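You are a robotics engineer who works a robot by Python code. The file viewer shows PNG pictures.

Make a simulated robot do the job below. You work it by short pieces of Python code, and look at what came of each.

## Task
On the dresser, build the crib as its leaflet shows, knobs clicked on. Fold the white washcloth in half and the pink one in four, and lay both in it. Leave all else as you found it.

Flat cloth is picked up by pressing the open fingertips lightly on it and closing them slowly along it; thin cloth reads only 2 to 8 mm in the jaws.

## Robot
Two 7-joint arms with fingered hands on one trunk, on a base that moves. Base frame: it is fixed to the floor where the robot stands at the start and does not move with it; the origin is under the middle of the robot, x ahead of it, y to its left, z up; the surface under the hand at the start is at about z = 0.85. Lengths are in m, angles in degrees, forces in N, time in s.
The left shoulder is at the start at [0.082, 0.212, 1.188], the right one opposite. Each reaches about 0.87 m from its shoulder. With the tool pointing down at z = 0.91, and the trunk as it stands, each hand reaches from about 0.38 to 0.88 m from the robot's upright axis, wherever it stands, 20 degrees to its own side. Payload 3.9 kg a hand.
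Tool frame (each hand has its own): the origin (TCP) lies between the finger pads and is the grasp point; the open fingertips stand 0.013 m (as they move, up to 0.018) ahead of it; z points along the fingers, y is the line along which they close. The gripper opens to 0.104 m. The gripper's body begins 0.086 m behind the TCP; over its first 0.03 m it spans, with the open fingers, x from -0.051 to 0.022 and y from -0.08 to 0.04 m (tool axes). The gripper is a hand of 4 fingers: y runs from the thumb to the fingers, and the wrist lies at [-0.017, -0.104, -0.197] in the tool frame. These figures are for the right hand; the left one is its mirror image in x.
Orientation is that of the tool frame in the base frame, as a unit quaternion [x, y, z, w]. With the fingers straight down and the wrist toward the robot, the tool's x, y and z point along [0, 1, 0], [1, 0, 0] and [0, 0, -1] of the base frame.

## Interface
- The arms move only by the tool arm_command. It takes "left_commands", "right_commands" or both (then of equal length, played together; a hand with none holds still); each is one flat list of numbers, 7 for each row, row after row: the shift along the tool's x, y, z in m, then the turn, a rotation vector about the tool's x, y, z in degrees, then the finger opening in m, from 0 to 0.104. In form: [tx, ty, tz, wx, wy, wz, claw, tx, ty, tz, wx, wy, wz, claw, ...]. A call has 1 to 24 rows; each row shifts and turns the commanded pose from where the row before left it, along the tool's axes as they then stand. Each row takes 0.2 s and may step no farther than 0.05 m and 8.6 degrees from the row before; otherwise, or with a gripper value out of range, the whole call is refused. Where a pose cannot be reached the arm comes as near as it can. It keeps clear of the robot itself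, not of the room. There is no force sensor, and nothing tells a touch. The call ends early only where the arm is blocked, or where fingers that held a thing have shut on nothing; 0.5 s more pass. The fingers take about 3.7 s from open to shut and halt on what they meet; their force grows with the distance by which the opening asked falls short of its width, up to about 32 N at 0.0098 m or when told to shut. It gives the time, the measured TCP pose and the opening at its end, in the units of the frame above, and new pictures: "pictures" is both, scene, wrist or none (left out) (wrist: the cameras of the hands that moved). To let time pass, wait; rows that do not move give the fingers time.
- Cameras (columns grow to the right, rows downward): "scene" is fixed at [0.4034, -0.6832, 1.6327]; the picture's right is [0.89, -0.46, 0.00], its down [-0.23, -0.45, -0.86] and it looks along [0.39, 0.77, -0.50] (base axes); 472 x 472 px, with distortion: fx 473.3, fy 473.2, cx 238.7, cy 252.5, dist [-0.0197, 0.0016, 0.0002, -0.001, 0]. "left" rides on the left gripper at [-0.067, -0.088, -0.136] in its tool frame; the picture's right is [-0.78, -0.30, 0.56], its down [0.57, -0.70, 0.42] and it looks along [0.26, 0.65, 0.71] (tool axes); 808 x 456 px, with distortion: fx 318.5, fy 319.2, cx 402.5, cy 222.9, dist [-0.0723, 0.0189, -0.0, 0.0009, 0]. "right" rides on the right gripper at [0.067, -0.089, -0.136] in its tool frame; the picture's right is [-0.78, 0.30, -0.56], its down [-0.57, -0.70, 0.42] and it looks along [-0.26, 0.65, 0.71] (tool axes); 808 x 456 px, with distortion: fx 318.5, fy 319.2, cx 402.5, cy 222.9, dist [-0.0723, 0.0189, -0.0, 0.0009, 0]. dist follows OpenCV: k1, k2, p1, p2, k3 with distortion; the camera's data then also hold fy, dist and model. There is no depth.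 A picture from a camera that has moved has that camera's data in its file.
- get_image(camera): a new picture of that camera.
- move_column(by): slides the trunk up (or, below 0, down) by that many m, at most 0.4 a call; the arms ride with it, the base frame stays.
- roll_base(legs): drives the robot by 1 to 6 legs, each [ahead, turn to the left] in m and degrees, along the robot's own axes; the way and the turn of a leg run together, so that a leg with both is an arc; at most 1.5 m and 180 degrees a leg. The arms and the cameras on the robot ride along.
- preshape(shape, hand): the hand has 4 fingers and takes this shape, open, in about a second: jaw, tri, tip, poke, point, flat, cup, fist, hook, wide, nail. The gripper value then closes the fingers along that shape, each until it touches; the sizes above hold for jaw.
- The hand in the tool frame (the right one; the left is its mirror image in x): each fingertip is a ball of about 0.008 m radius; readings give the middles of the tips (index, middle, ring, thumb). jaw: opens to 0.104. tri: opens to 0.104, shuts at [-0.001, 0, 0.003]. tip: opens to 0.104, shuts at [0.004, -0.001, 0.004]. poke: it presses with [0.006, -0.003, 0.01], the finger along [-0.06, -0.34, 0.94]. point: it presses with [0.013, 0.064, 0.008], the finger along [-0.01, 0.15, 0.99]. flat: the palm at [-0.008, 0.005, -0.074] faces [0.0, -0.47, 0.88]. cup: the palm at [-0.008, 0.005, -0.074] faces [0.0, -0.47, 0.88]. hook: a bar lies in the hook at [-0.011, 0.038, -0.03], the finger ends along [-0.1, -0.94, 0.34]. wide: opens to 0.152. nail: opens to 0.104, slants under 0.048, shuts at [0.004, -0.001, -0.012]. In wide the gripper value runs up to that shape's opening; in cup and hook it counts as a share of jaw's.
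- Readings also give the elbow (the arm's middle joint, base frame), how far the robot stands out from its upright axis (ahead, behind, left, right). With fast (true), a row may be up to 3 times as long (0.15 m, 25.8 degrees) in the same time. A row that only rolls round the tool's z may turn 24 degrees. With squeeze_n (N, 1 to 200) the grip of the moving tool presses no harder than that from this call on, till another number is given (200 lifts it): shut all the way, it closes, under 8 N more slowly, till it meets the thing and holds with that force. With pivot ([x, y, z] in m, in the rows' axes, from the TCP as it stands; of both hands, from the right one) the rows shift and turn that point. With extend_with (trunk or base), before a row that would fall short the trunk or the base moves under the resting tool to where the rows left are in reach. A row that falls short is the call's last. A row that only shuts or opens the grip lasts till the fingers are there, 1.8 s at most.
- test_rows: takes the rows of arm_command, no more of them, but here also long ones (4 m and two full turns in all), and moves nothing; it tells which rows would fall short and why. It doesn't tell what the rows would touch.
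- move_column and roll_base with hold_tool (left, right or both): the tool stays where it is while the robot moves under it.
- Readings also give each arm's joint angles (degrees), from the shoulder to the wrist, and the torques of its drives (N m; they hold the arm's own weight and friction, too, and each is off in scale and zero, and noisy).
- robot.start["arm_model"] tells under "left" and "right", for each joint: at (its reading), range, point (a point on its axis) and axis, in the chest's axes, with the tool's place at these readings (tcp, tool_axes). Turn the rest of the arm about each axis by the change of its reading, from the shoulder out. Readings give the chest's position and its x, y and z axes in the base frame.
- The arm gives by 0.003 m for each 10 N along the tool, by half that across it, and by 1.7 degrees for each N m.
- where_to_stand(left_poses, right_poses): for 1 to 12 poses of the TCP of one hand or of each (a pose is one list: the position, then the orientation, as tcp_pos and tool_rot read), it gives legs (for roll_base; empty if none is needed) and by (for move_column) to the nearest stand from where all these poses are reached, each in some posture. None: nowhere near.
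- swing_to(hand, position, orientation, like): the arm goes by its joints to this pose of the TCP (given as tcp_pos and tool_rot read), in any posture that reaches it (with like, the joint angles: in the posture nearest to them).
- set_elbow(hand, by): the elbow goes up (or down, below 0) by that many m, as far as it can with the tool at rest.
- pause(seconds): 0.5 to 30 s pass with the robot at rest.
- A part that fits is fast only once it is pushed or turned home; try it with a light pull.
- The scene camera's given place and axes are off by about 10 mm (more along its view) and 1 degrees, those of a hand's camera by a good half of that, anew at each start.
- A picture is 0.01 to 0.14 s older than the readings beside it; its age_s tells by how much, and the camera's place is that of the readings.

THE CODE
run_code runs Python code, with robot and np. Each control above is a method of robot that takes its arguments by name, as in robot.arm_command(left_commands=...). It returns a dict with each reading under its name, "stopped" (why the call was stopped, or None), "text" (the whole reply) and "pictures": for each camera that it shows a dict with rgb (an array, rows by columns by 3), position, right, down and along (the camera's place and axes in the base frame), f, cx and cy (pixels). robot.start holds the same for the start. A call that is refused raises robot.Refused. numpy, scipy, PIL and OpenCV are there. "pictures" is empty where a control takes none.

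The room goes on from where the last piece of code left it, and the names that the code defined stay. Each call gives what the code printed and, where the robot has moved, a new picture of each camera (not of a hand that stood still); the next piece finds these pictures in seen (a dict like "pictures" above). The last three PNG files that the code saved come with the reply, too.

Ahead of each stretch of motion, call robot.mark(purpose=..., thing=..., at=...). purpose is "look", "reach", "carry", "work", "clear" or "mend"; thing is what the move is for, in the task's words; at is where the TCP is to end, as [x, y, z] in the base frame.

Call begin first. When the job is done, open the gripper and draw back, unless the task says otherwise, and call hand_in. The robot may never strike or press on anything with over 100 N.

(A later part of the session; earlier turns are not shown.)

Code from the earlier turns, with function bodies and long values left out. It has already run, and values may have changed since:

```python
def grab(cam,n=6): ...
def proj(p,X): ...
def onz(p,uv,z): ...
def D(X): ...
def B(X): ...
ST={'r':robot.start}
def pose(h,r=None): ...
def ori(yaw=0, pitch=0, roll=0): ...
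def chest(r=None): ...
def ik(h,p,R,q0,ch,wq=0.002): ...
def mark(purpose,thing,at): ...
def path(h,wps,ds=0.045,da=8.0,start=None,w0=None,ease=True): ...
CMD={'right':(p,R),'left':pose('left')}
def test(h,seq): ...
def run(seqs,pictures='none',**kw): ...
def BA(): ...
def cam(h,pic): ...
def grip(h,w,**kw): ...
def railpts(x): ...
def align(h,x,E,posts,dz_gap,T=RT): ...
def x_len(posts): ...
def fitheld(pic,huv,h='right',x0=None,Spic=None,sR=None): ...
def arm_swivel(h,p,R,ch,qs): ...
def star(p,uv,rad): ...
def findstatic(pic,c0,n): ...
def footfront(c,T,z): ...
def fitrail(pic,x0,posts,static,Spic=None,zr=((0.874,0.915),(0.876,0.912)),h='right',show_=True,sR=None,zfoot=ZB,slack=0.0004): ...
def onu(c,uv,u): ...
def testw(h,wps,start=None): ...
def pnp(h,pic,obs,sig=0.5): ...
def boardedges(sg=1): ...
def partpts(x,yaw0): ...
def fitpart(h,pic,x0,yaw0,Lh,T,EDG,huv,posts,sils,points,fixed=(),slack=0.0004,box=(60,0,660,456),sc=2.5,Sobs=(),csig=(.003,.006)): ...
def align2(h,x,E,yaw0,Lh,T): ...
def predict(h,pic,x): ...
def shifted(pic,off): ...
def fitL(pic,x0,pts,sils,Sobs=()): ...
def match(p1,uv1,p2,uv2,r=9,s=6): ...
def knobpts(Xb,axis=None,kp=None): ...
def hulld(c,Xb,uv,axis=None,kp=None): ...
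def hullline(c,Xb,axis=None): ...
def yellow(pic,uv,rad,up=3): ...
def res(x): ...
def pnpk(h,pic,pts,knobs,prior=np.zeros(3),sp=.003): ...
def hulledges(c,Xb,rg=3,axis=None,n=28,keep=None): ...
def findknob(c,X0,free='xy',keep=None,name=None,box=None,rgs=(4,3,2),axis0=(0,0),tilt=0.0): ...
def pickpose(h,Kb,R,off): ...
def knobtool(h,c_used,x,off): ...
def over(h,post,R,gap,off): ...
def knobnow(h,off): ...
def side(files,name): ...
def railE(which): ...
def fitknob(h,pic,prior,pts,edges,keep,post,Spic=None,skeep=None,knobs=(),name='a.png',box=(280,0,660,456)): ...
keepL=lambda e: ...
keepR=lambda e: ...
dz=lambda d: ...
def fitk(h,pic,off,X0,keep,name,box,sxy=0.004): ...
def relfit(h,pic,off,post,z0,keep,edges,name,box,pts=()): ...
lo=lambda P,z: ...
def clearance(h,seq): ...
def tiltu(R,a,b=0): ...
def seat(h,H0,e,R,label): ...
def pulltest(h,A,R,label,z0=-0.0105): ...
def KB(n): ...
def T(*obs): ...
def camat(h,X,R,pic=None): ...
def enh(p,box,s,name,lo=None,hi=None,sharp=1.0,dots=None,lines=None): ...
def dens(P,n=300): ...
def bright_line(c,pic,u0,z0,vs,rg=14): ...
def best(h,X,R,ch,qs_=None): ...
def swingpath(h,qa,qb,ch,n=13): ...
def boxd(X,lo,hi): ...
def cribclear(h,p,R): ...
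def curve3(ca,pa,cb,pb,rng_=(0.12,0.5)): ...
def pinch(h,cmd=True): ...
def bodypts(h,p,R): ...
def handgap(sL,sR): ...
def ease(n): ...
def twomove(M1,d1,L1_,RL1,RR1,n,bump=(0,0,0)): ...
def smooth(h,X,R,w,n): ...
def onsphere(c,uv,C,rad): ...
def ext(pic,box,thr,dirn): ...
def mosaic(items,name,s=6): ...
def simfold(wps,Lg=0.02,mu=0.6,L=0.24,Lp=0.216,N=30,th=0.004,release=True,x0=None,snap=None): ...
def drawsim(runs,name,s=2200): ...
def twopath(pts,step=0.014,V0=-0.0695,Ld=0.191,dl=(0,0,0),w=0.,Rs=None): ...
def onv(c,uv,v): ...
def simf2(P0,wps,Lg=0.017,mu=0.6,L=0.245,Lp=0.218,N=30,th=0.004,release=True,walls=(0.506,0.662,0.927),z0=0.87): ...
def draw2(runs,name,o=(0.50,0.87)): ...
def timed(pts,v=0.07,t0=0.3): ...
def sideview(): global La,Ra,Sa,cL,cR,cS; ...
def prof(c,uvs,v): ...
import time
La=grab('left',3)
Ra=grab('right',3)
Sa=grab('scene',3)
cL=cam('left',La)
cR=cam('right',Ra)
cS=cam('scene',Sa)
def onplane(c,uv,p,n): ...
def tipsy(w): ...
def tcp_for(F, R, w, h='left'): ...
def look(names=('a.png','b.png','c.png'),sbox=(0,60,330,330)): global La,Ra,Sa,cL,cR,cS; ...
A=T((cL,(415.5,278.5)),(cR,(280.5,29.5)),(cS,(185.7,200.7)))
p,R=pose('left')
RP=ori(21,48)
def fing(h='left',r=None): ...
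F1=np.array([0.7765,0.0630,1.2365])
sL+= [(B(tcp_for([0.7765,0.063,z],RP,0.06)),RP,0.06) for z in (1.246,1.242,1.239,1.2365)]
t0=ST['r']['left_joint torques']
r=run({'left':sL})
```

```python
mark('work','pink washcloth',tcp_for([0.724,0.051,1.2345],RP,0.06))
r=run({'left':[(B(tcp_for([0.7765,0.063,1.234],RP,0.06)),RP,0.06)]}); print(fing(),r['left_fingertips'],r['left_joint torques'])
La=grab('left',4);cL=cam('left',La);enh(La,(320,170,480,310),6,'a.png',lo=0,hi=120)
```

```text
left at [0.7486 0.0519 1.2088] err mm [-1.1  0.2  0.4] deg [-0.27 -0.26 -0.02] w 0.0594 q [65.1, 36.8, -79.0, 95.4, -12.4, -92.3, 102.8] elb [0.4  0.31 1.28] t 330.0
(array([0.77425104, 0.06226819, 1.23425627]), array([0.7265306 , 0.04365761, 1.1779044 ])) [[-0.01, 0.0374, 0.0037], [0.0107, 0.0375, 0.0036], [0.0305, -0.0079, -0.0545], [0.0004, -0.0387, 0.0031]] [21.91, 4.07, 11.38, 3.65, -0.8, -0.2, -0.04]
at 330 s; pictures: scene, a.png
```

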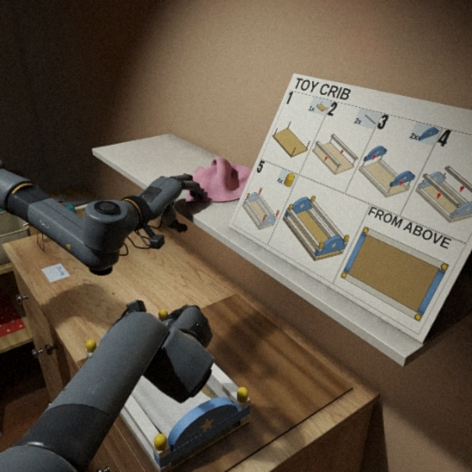

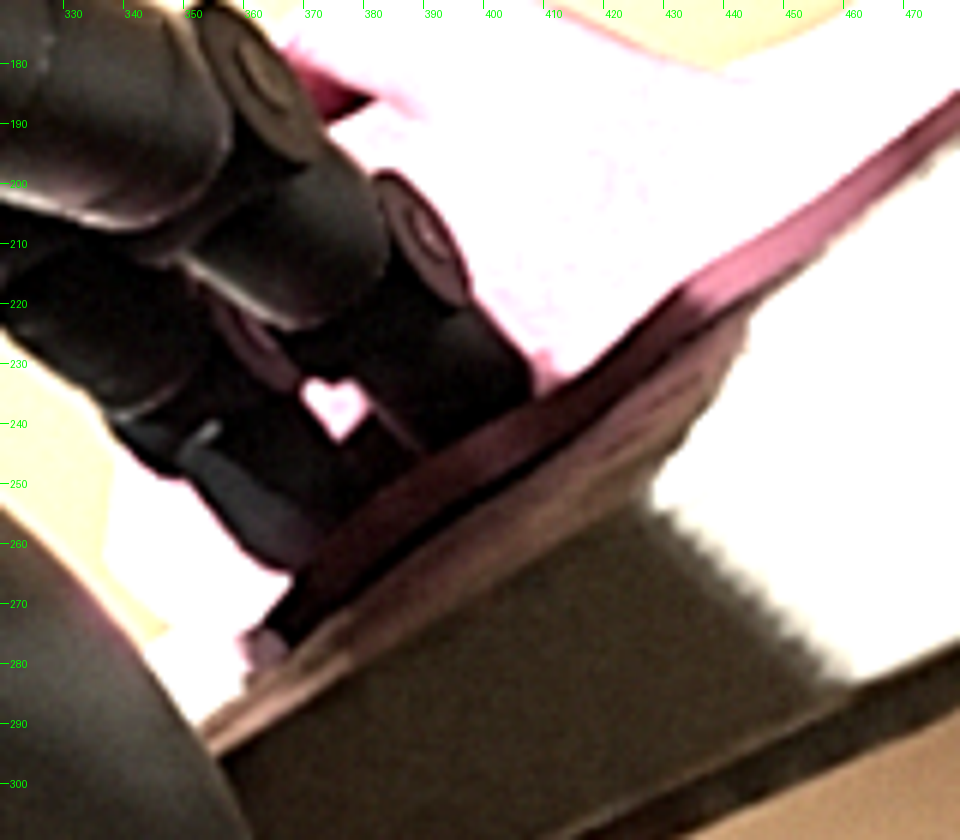

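```python
F2=np.array([0.7285,0.051,1.2338])
sL=smooth('left',tcp_for(F2,RP,0.06),RP,0.06,7)
r=run({'left':sL}); print(fing(),r['left_fingertips'],r['left_joint torques'])
look(sbox=(100,120,290,260)); enh(La,(320,150,520,330),5,'a.png',lo=0,hi=200); enh(Ra,(180,0,380,120),5,'b.png',lo=0,hi=200)
```

```text
left at [0.7006 0.0401 1.2085] err mm [-1.1  0.5  0.3] deg [-0.27 -0.26 -0.02] w 0.0594 q [63.3, 37.0, -79.9, 103.7, -14.4, -100.1, 102.3] elb [0.4  0.31 1.28] t 331.8
(array([0.72624006, 0.05052146, 1.23395627]), array([0.67851962, 0.03191088, 1.1776044 ])) [[-0.01, 0.0374, 0.0037], [0.0107, 0.0375, 0.0036], [0.0305, -0.0079, -0.0545], [0.0004, -0.0387, 0.0031]] [19.53, 2.77, 10.36, 4.26, -0.5, -0.17, -0.1]
at 332 s; pictures: scene, left, c.png, a.png, b.png
```

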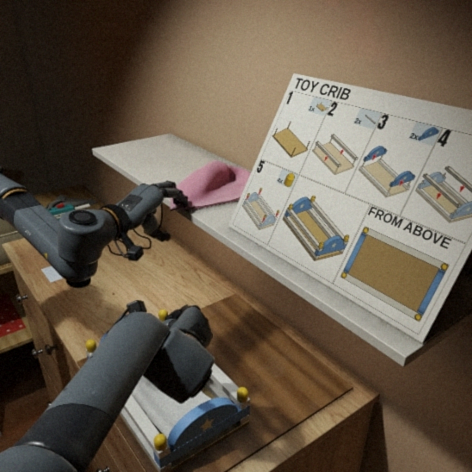

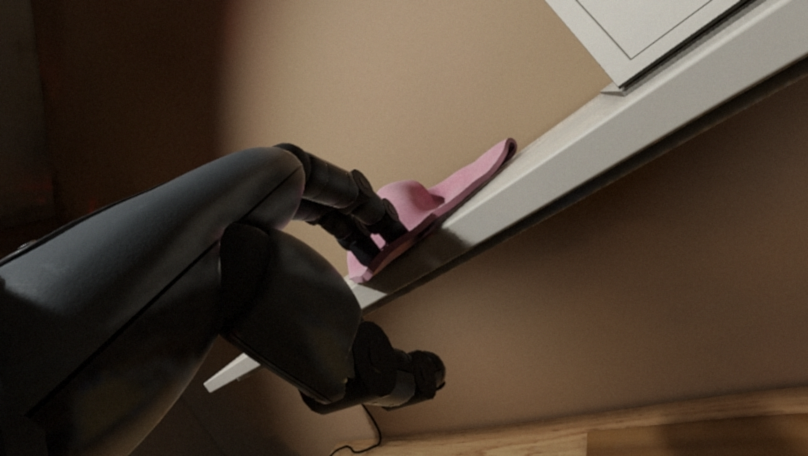

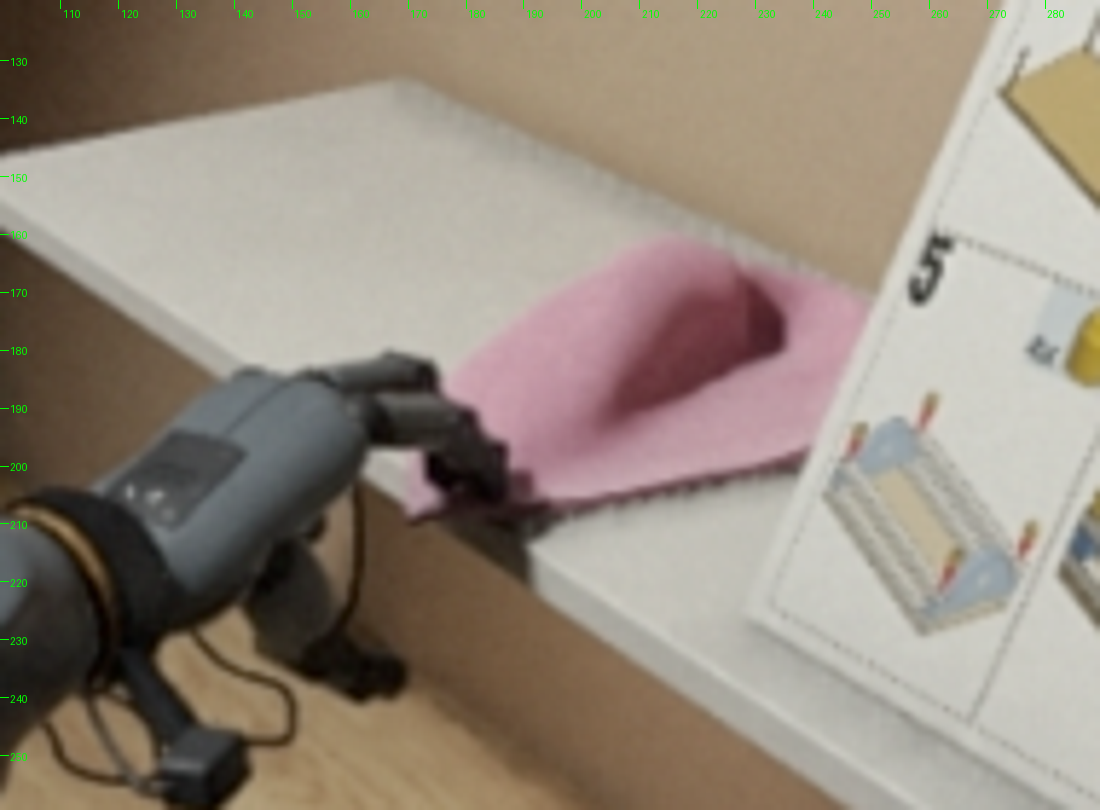

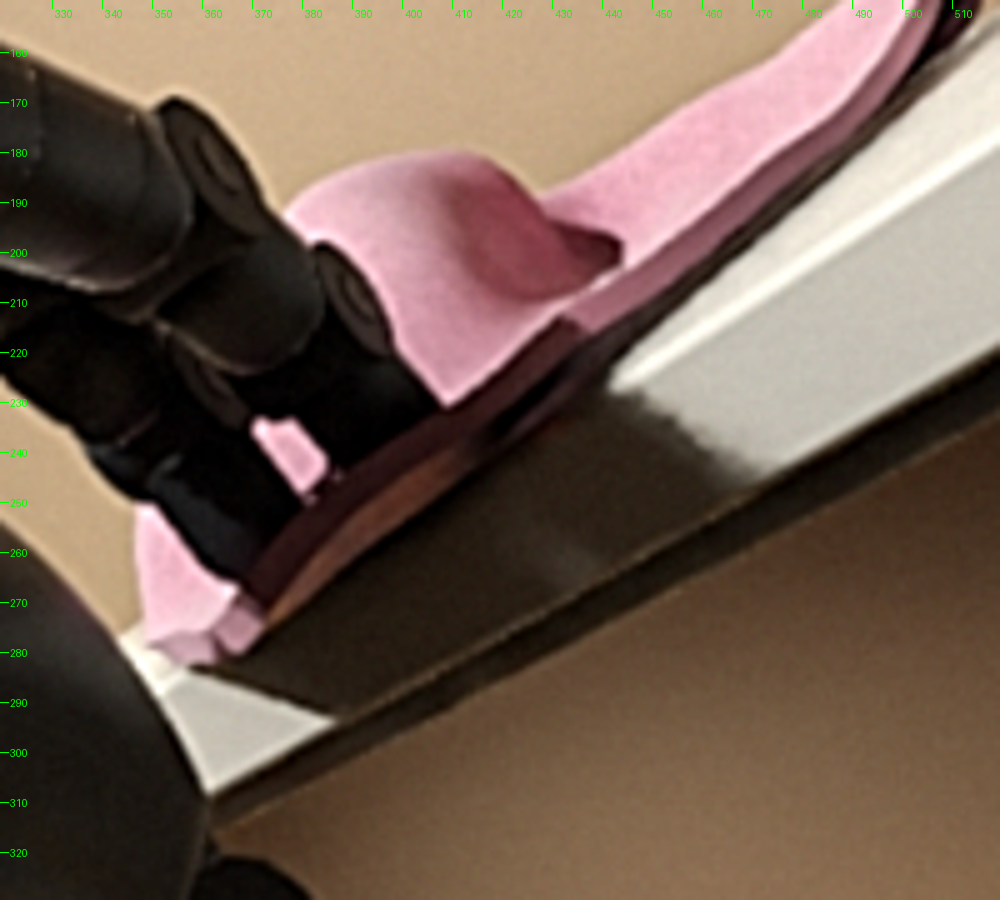

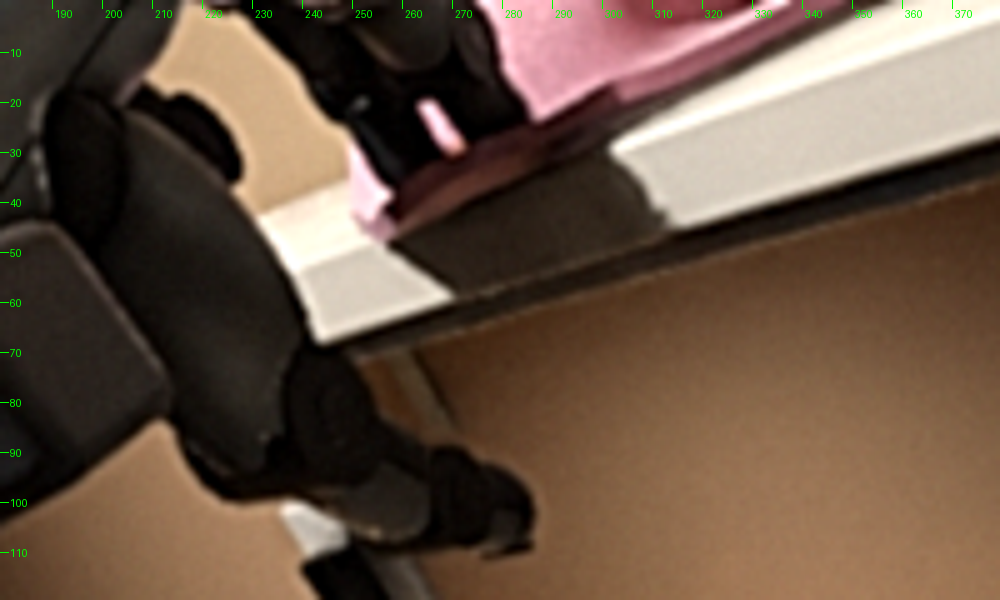

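```python
A=T((cL,(362,275)),(cS,(170,208.3))); T((cL,(362,275)),(cR,(255,42)))
F,Th=fing(); print(F,np.linalg.norm((F-A)[:2]),np.degrees(np.arctan2(*(F-A)[[1,0]])))
for uv in [(442,227),(500,189)]: print('edge',[onu(cL,np.array(uv,float),u).round(4) for u in (0.718,0.722)])
for uv in [(200,206),(220,202.5),(238,198)]: print(D(onz(cS,np.array(uv,float),1.226)).round(3))
for uv in [(172,195),(178,183)]: print(D(onz(cS,np.array(uv,float),1.23)).round(3))
```

```text
[0.6974 0.0471 1.2267] [[2.8, -0.3], [-0.6, -0.4]]
[0.7094 0.0622 1.2255] [[0.9, 1.3], [-0.5, -1.0]]
[0.72624006 0.05052146 1.23395627] 0.029052709341071275 6.8533629439059744
edge [array([0.718 , 0.0051, 1.2237]), array([0.722 , 0.0075, 1.2234])]
edge [array([ 0.718 , -0.0295,  1.2237]), array([ 0.722 , -0.0281,  1.2234])]
[0.753 0.019 1.226]
[0.796 0.009 1.226]
[0.84  0.004 1.226]
[0.731 0.094 1.23 ]
[0.776 0.145 1.23 ]
at 332 s; pictures: none, as the robot has not moved
```

```python
sL=[(B(tcp_for([0.725,0.050,1.2338],RP,0.06)),RP,0.06),(B(tcp_for([0.7215,0.049,1.2338],RP,0.06)),RP,0.06)]
for k,w in enumerate(np.linspace(0.055,0.013,9)):
    f=min(1,(k+1)/3); sL.append((B(tcp_for([0.7215+0.0025*f,0.049+0.001*f,1.2338+0.006*f],RP,w)),RP,float(w)))
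Xc=tcp_for([0.724,0.050,1.240],RP,0.003)
sL+=[(B(Xc),RP,0.013),(B(Xc),RP,0.0)]
mark('reach','pink washcloth',Xc)
r=run({'left':sL},squeeze_n=20); print(fing(),r['left_fingertips'],r['left_joint torques'])
look(sbox=(100,120,290,260)); enh(La,(320,150,520,350),5,'a.png',lo=0,hi=200); enh(Ra,(180,0,380,120),5,'b.png',lo=0,hi=200)
```

```text
left at [0.7137 0.0455 1.2349] err mm [-1.3  0.  -0.7] deg [-0.28 -0.11  0.  ] w 0.0081 q [64.7, 38.1, -76.8, 103.7, -12.4, -98.6, 99.4] elb [0.4  0.32 1.29] t 335.2
(array([0.71977181, 0.04876767, 1.23882999]), array([0.70829156, 0.04349237, 1.22744535])) [[-0.0085, 0.0084, 0.0032], [0.0102, 0.0066, 0.0017], [0.0299, -0.0074, -0.0604], [0.0001, -0.0094, 0.0007]] [22.31, 4.72, 12.37, 3.94, -1.12, -0.25, 0.0]
at 335 s; pictures: scene, left, c.png, a.png, b.png
```

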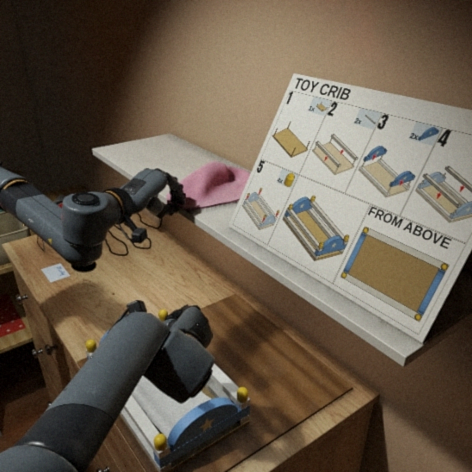

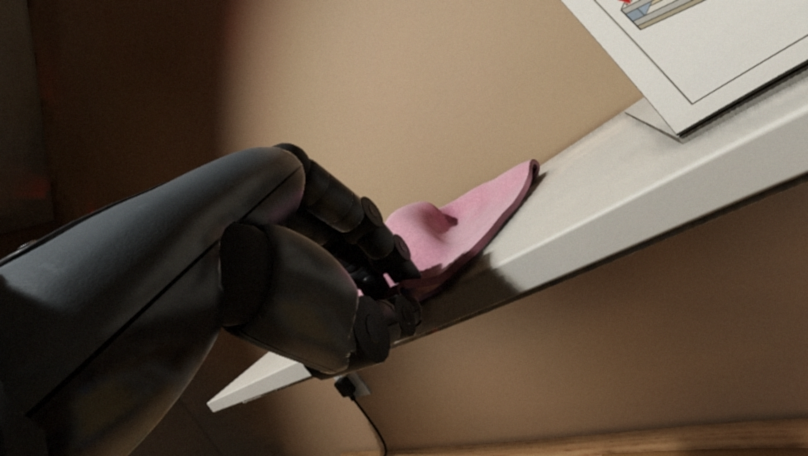

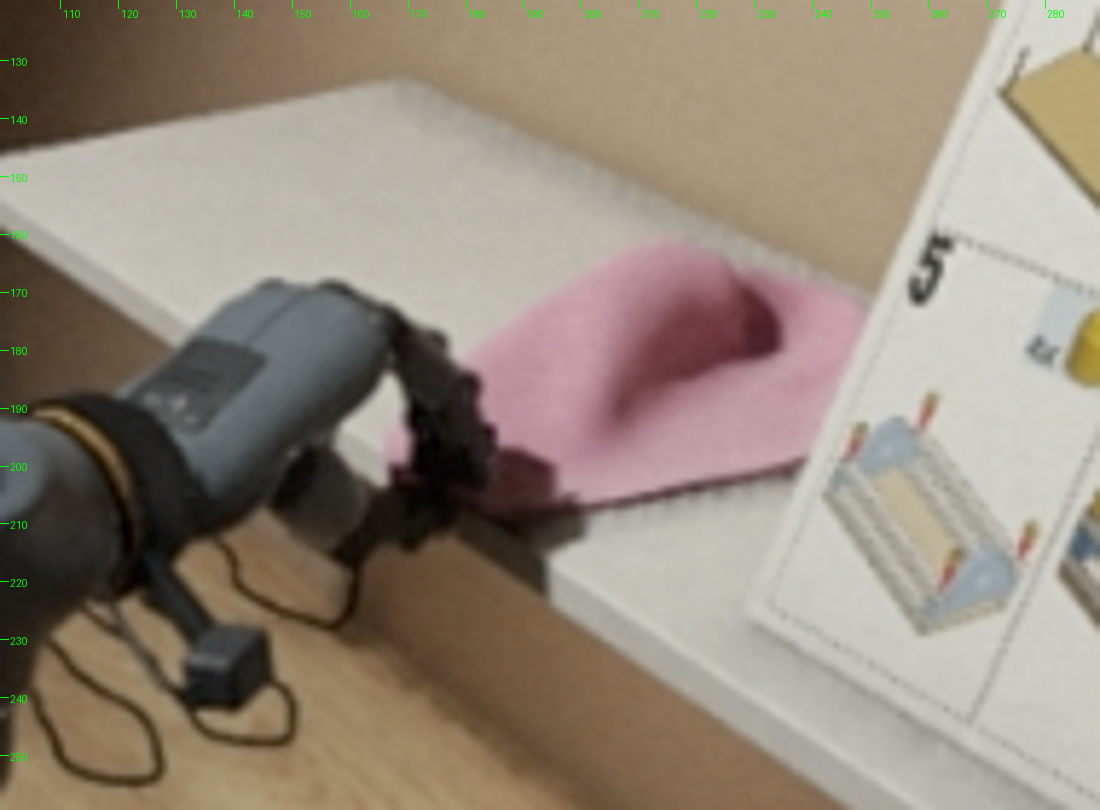

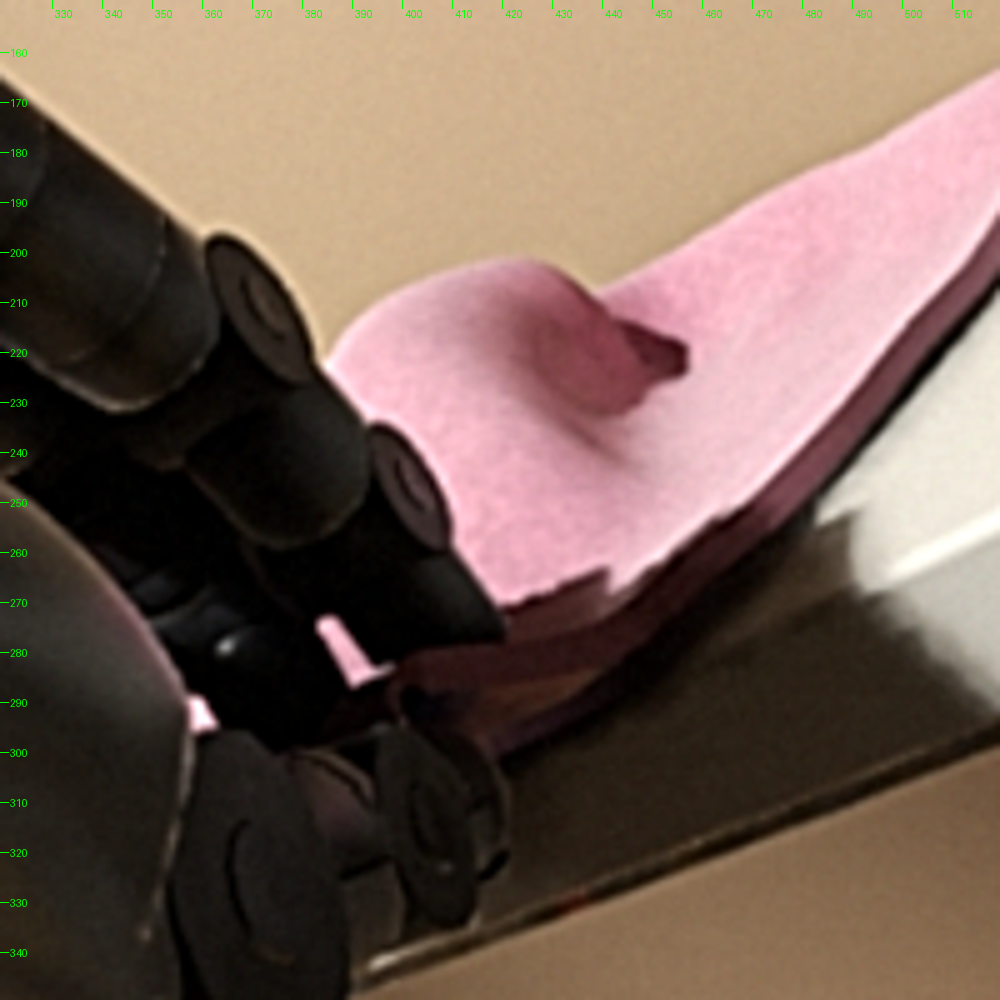

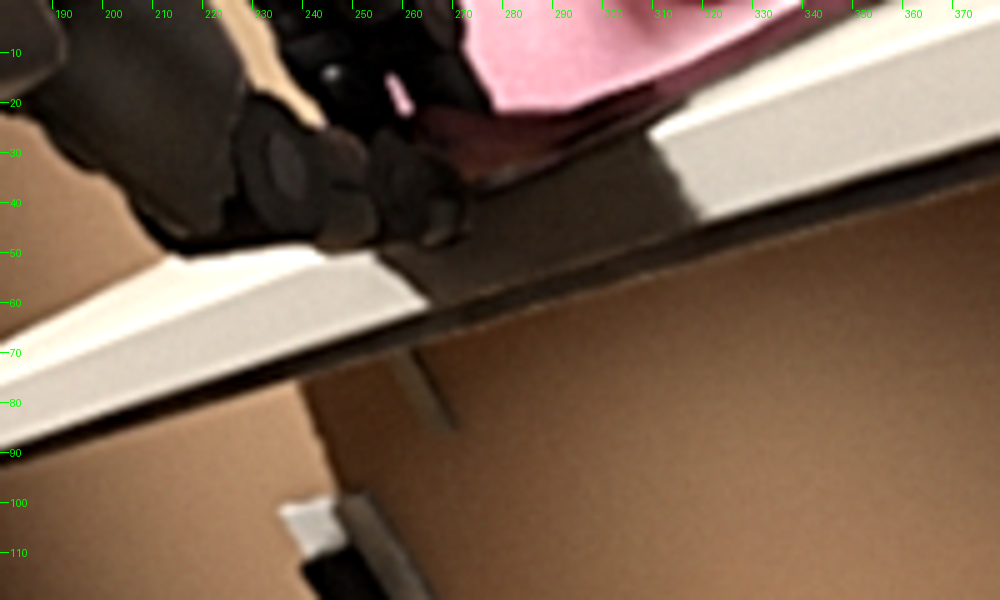

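```python
XH=np.array([0.57,0.33,1.26]); RH=ori(-20,0,0)
sL=path('left',[([0.700,0.047,1.27],RP,0.),([0.675,0.07,1.35],ori(14,45),0.),([0.635,0.16,1.43],ori(2,35),0.),([0.595,0.27,1.38],ori(-10,18),0.),(XH,RH,0.)],ds=0.026,da=5)
sL+=[sL[-1]]*0
n=len(sL); sR=[(CMD['right'][0],CMD['right'][1],0.038)]*(n-10)+smooth('right',[0.53,0.08,1.10],ori(12,0,55),0.038,10)
print(n,len(sR),handgap(sL,sR)); print(test('left',sL[:24]) ,test('right',sR[-10:]))
q=np.array(ST['r']['left_joint angles'])
for p,R,w in sL[::3]+[sL[-1]]:
    q,e=ik('left',p,R,q,chest()); print(D(p).round(2),q.round(0),round(e,3))
```

```text
20 20 0.13
every row is in reach every row is in reach
[0.7  0.05 1.26] [  66.   39.  -75.  107.  -11. -101.   97.] 0.0
[0.68 0.06 1.33] [ 69.  48. -67. 119.  -2. -99.  90.] 0.0
[0.66 0.1  1.4 ] [ 69.  63. -55. 130.  17. -92.  83.] 0.0
[0.63 0.16 1.43] [ 67.  86. -43. 136.  42. -74.  76.] 0.001
[0.61 0.24 1.4 ] [ 66. 110. -44. 137.  69. -51.  61.] 0.001
[0.59 0.29 1.36] [ 64. 118. -48. 133.  92. -44.  36.] 0.0
[0.57 0.32 1.29] [ 60. 117. -52. 129. 102. -46.  18.] 0.0
[0.57 0.33 1.26] [ 59. 115. -54. 128. 103. -47.  15.] 0.0
at 335 s; pictures: scene
```

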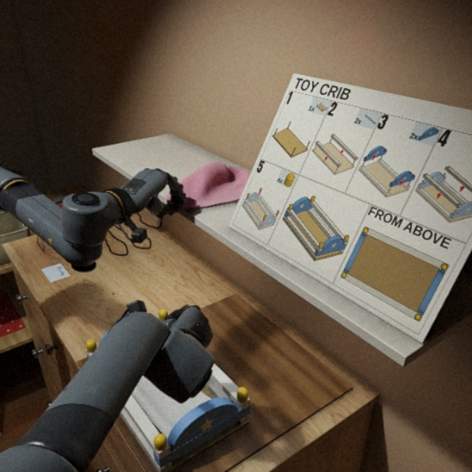

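```python
mark('carry','pink washcloth',XH)
r=run({'left':sL,'right':sR}); print(r['left_fingertips'])
time.sleep(3.0)
look(sbox=(0,100,300,400))
```

```text
left at [0.5684 0.3307 1.2592] err mm [-1.6  0.7 -0.8] deg [ 0.16 -0.04 -0.02] w 0.0003 q [4.0, 83.1, 13.6, 125.2, 84.1, -72.7, 16.3] elb [0.17 0.5  1.34] t 339.8
right at [0.5289 0.0798 1.1003] err mm [-1.1 -0.2  0.3] deg [-0.1   0.07 -0.02] w 0.0381 q [23.1, 39.5, -52.7, 122.6, 30.3, -37.6, 80.6] elb [ 0.26 -0.39  1.15] t 339.8
[[-0.0061, 0.006, 0.0044], [0.0116, 0.0049, 0.0032], [0.0295, -0.0037, -0.0649], [-0.0012, -0.0099, 0.002]]
at 344 s; pictures: scene, right, left, a.png, b.png, c.png
```

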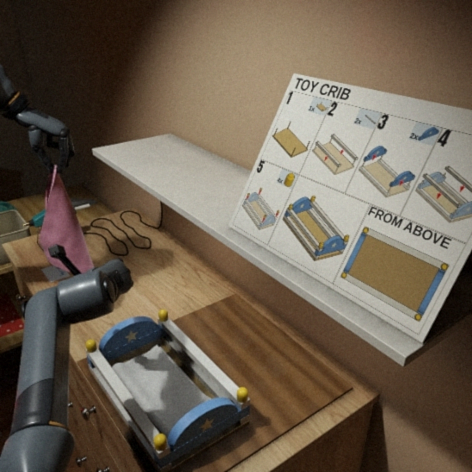

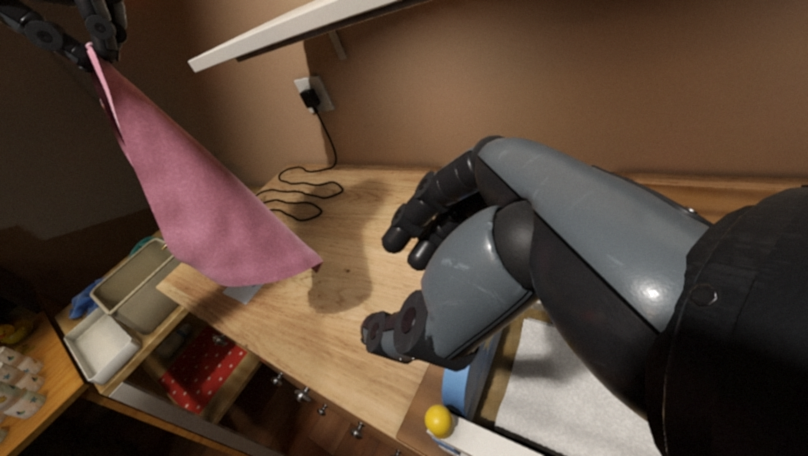

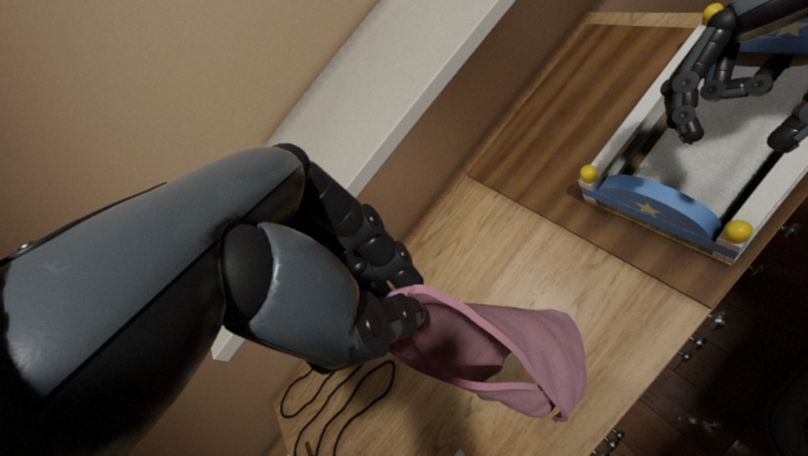

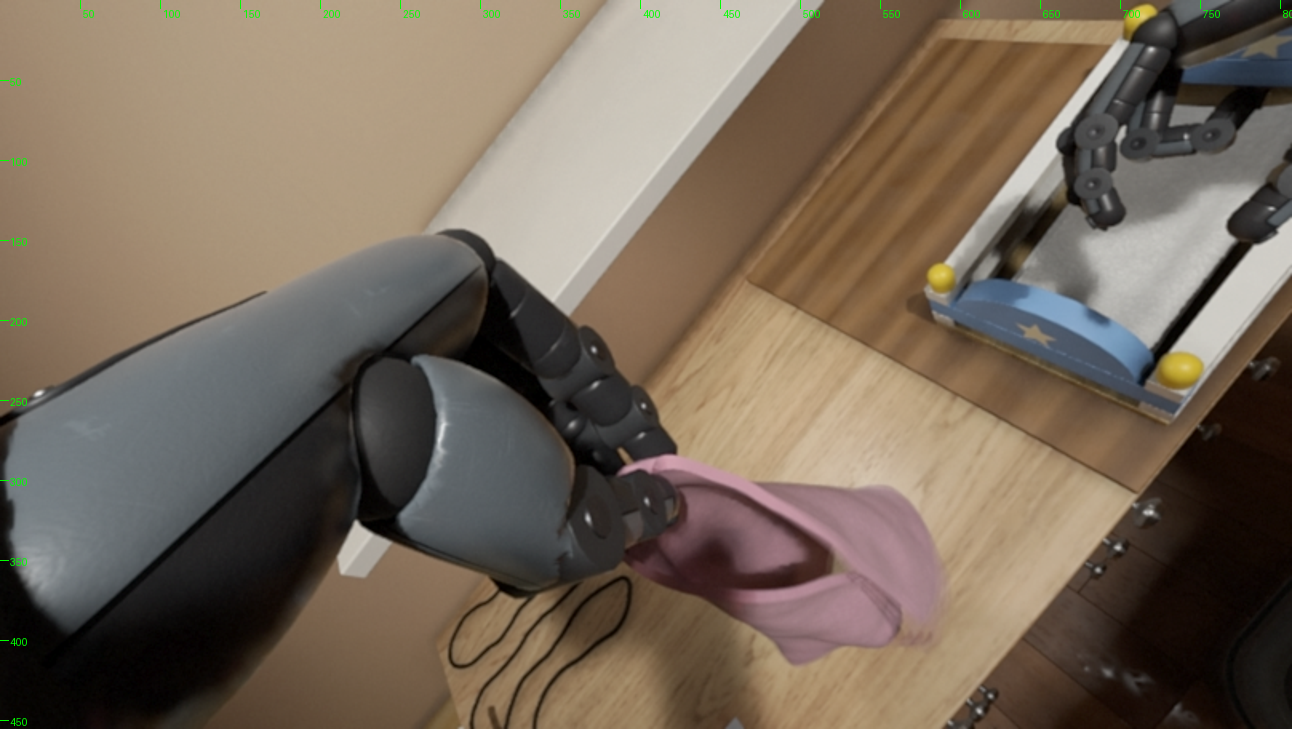

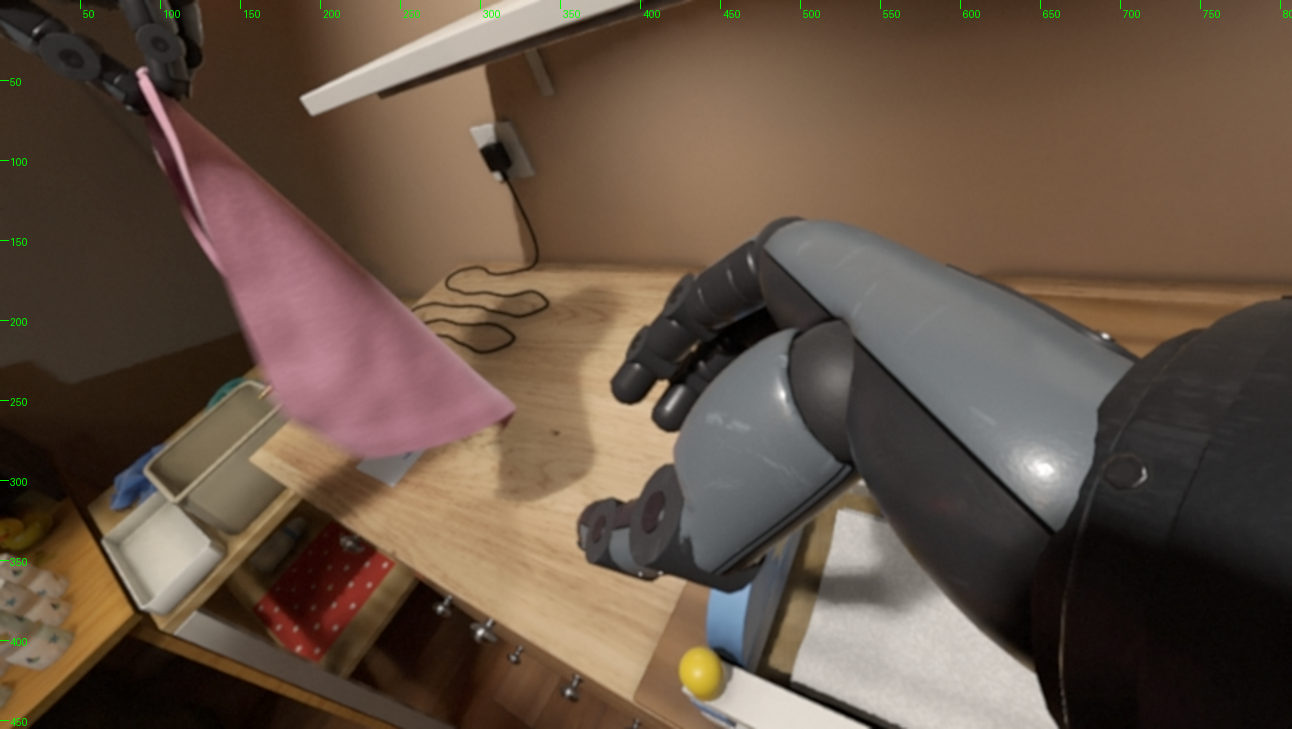

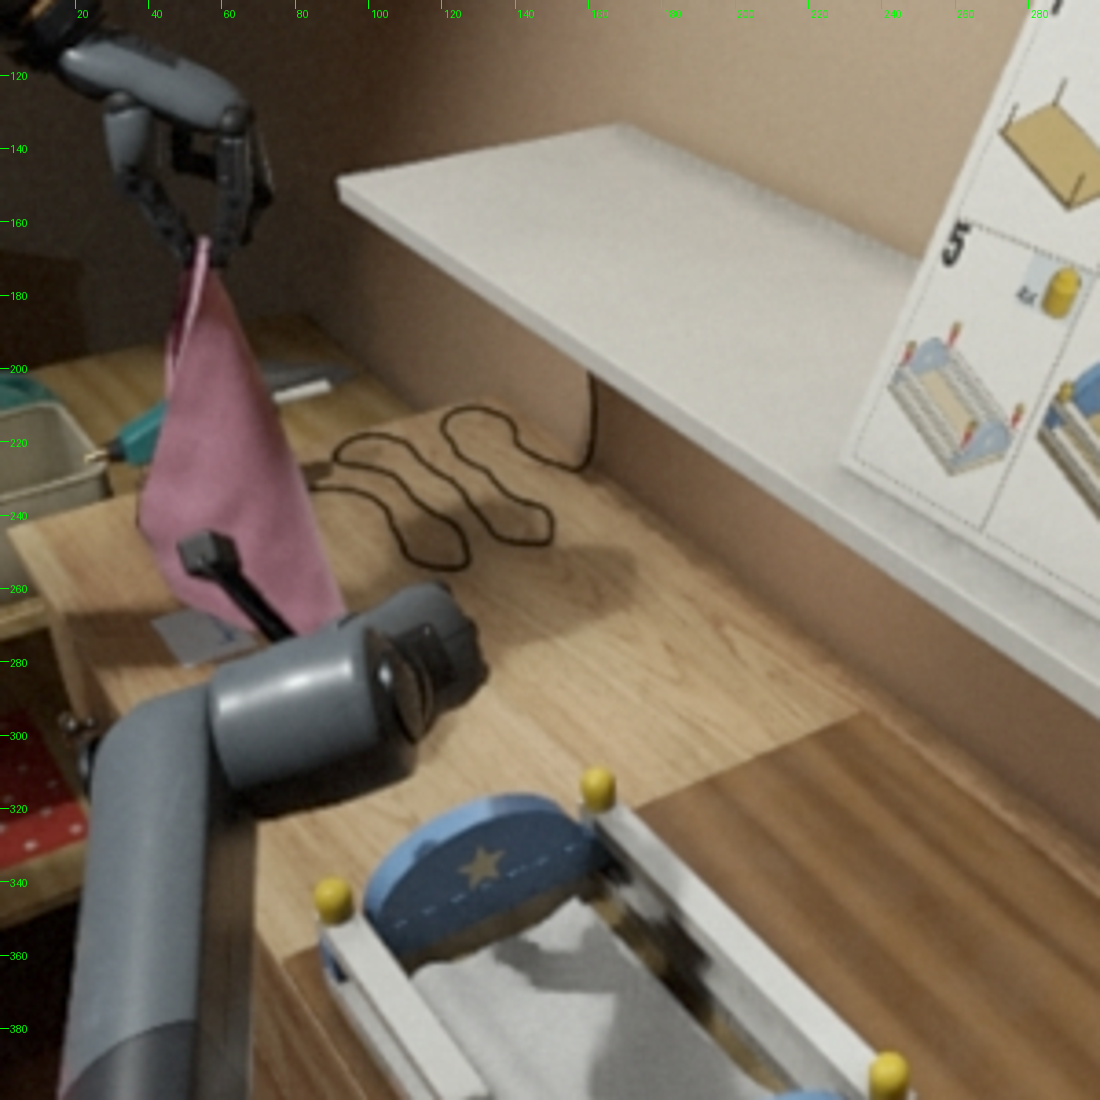

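```python
La=grab('left',4);Ra=grab('right',4);Sa=grab('scene',4);cL=cam('left',La);cR=cam('right',Ra);cS=cam('scene',Sa)
enh(La,(370,260,620,440),4.4,'a.png',lo=0,hi=200); enh(Ra,(60,20,340,310),3.8,'b.png',lo=0,hi=190);enh(Sa,(20,150,110,290),7,'c.png',lo=0,hi=200)
print(D(cL['position']),D(cR['position']))
```

```text
[0.46902188 0.29506305 1.38911624] [ 0.45698161 -0.01362378  1.23124144]
at 348 s; pictures: a.png, b.png, c.png
```

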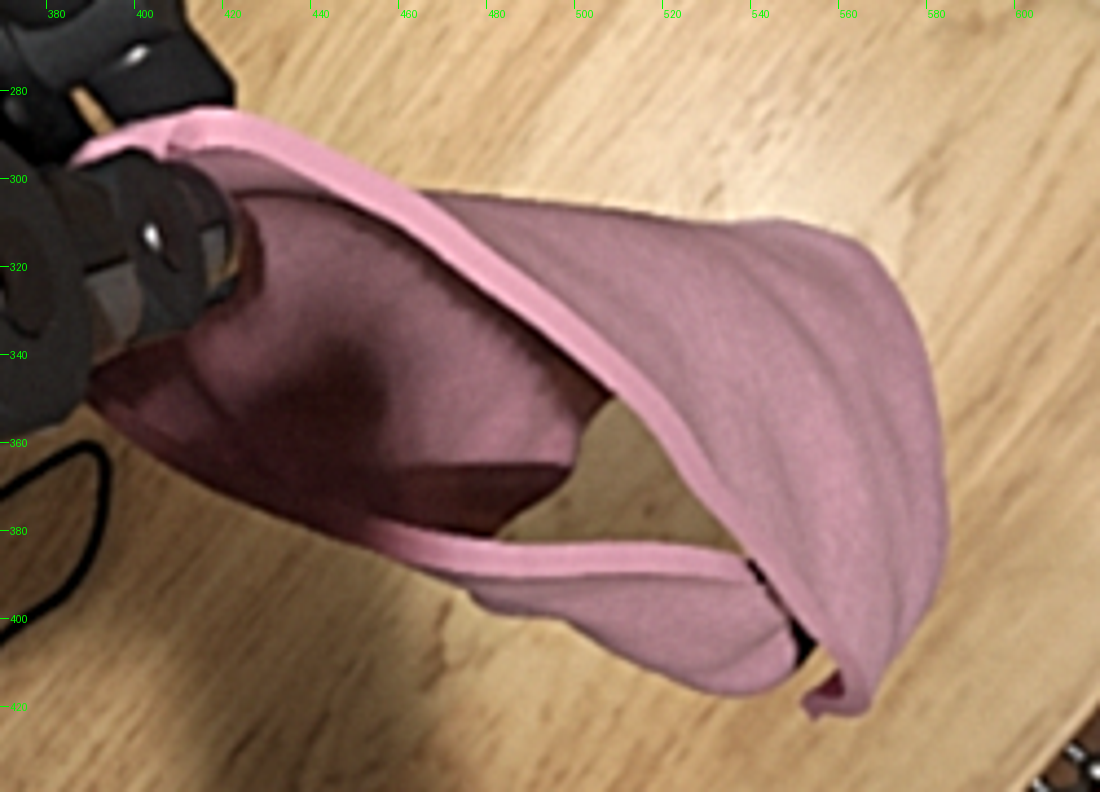

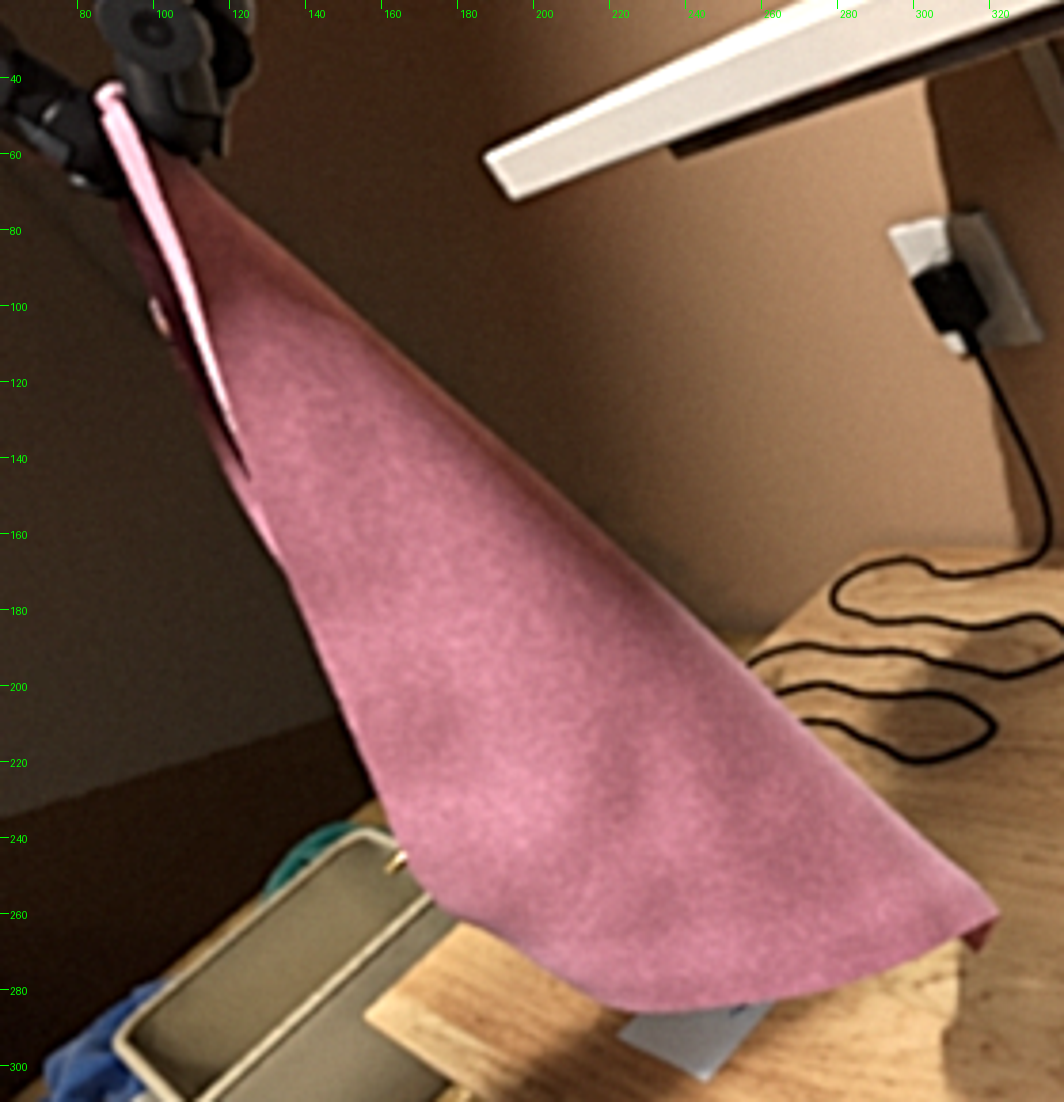

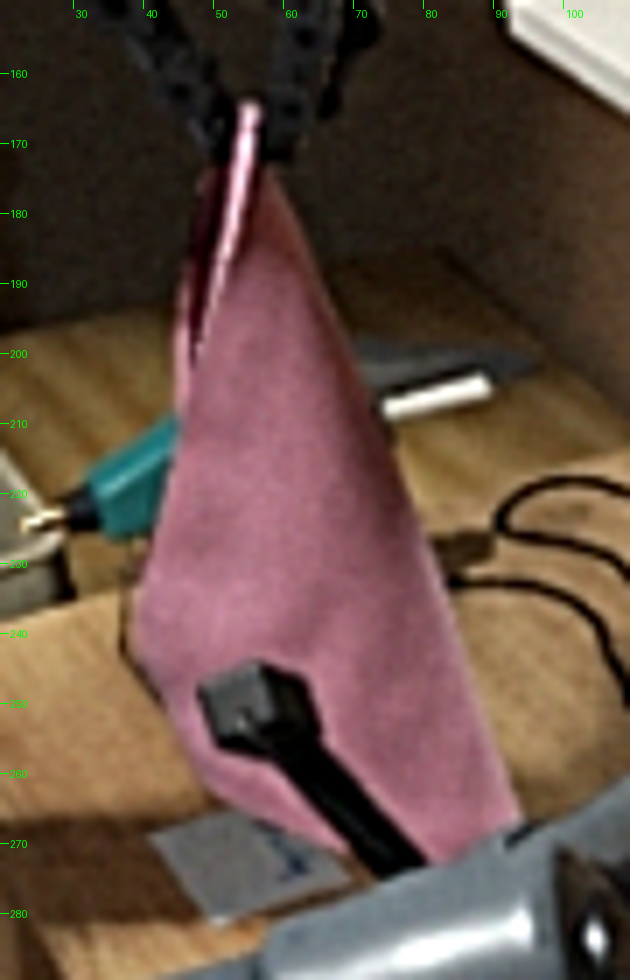

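```python
Hm=curve3(cR,[(89,43),(92,54),(100,73),(108,92),(115,115),(124,140),(135,172),(150,206),(167,246)],cL,[(408,290),(420,288),(440,295),(465,309),(490,330),(515,353),(528,374),(545,393),(560,410),(560,416)],rng_=(0.25,0.5))
p,R=pose('left'); print(R.inv().apply(B(Hm)-p).round(3)); print(np.cumsum(np.linalg.norm(np.diff(Hm,axis=0),axis=1)).round(3))
T((cL,(498,364)),(cR,(322,261)))
ch=chest(); q0=ST['r']['left_joint angles']
for yaw in (-20,0,20):
  for roll in (20,30):
    for pit in (0,-10):
        q,e=ik('left',B(XH),ori(yaw,pit,roll),np.array(q0),ch); print(yaw,roll,pit,q.round(0),round(e,3))
```

```text
(89, 43) [0.5657 0.3236 1.2628] 5.6
(92, 54) [0.5607 0.3196 1.2559] 0.2
(100, 73) [0.555  0.3168 1.2434] 0.1
(108, 92) [0.5496 0.3156 1.2307] 0.1
(115, 115) [0.542  0.3166 1.2154] 0.1
(124, 140) [0.5342 0.3184 1.1974] 0.3
(135, 172) [0.5239 0.3237 1.1726] 0.2
(150, 206) [0.5137 0.3304 1.1419] 0.2
(167, 246) [0.4995 0.3412 1.1005] 1.3
[[-0.008 -0.    -0.004]
 [-0.013 -0.003  0.003]
 [-0.018 -0.008  0.016]
 [-0.021 -0.013  0.028]
 [-0.022 -0.02   0.044]
 [-0.023 -0.028  0.062]
 [-0.022 -0.039  0.087]
 [-0.019 -0.051  0.117]
 [-0.014 -0.068  0.159]]
[0.009 0.023 0.037 0.054 0.074 0.101 0.135 0.18 ]
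[0.6311 0.382  0.8965] [[-4.0, -5.7], [-3.4, 4.7]]
-20 20 0 [  6.  86.   6. 134.  63. -75.  21.] 0.0
-20 20 -10 [ 24.  78.  -6. 129.  65. -92.  16.] 0.001
-20 30 0 [ 10.  86.  -1. 138.  52. -78.  23.] 0.001
-20 30 -10 [ 25.  76. -10. 133.  54. -95.  14.] 0.001
0 20 0 [ 21.  78.  -9. 134.  51. -94.  39.] 0.001
0 20 -10 [  31.   70.  -12.  127.   55. -106.   33.] 0.001
0 30 0 [  27.   71.  -16.  134.   38. -103.   34.] 0.001
0 30 -10 [  34.   66.  -18.  128.   43. -113.   28.] 0.001
20 20 0 [-23. 134.  25. 129.  77. -68.  75.] 0.001
20 20 -10 [  40.   70.  -22.  123.   54. -115.   52.] 0.001
20 30 0 [-28. 142.  29. 127.  78. -73.  75.] 0.001
20 30 -10 [  51.   75.  -38.  123.   55. -115.   53.] 0.003
at 348 s; pictures: none, as the robot has not moved
```

```python
RH=ori(-5,0,25)
sL=smooth('left',XH+[0,-0.01,0],RH,0.,9); print(test('left',sL))
mark('work','pink washcloth',XH+[0,-0.01,0])
r=run({'left':sL}); time.sleep(3.7)
look(sbox=(0,100,300,400))
```

```text
every row is in reach
left at [0.569  0.3199 1.2594] err mm [-1.  -0.1 -0.6] deg [-0.17 -0.08 -0.16] w 0.0 q [27.9, 93.1, -19.5, 137.2, 55.4, -82.9, 43.0] elb [0.2  0.49 1.39] t 349.8
at 352 s; pictures: scene, left, a.png, b.png, c.png
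```

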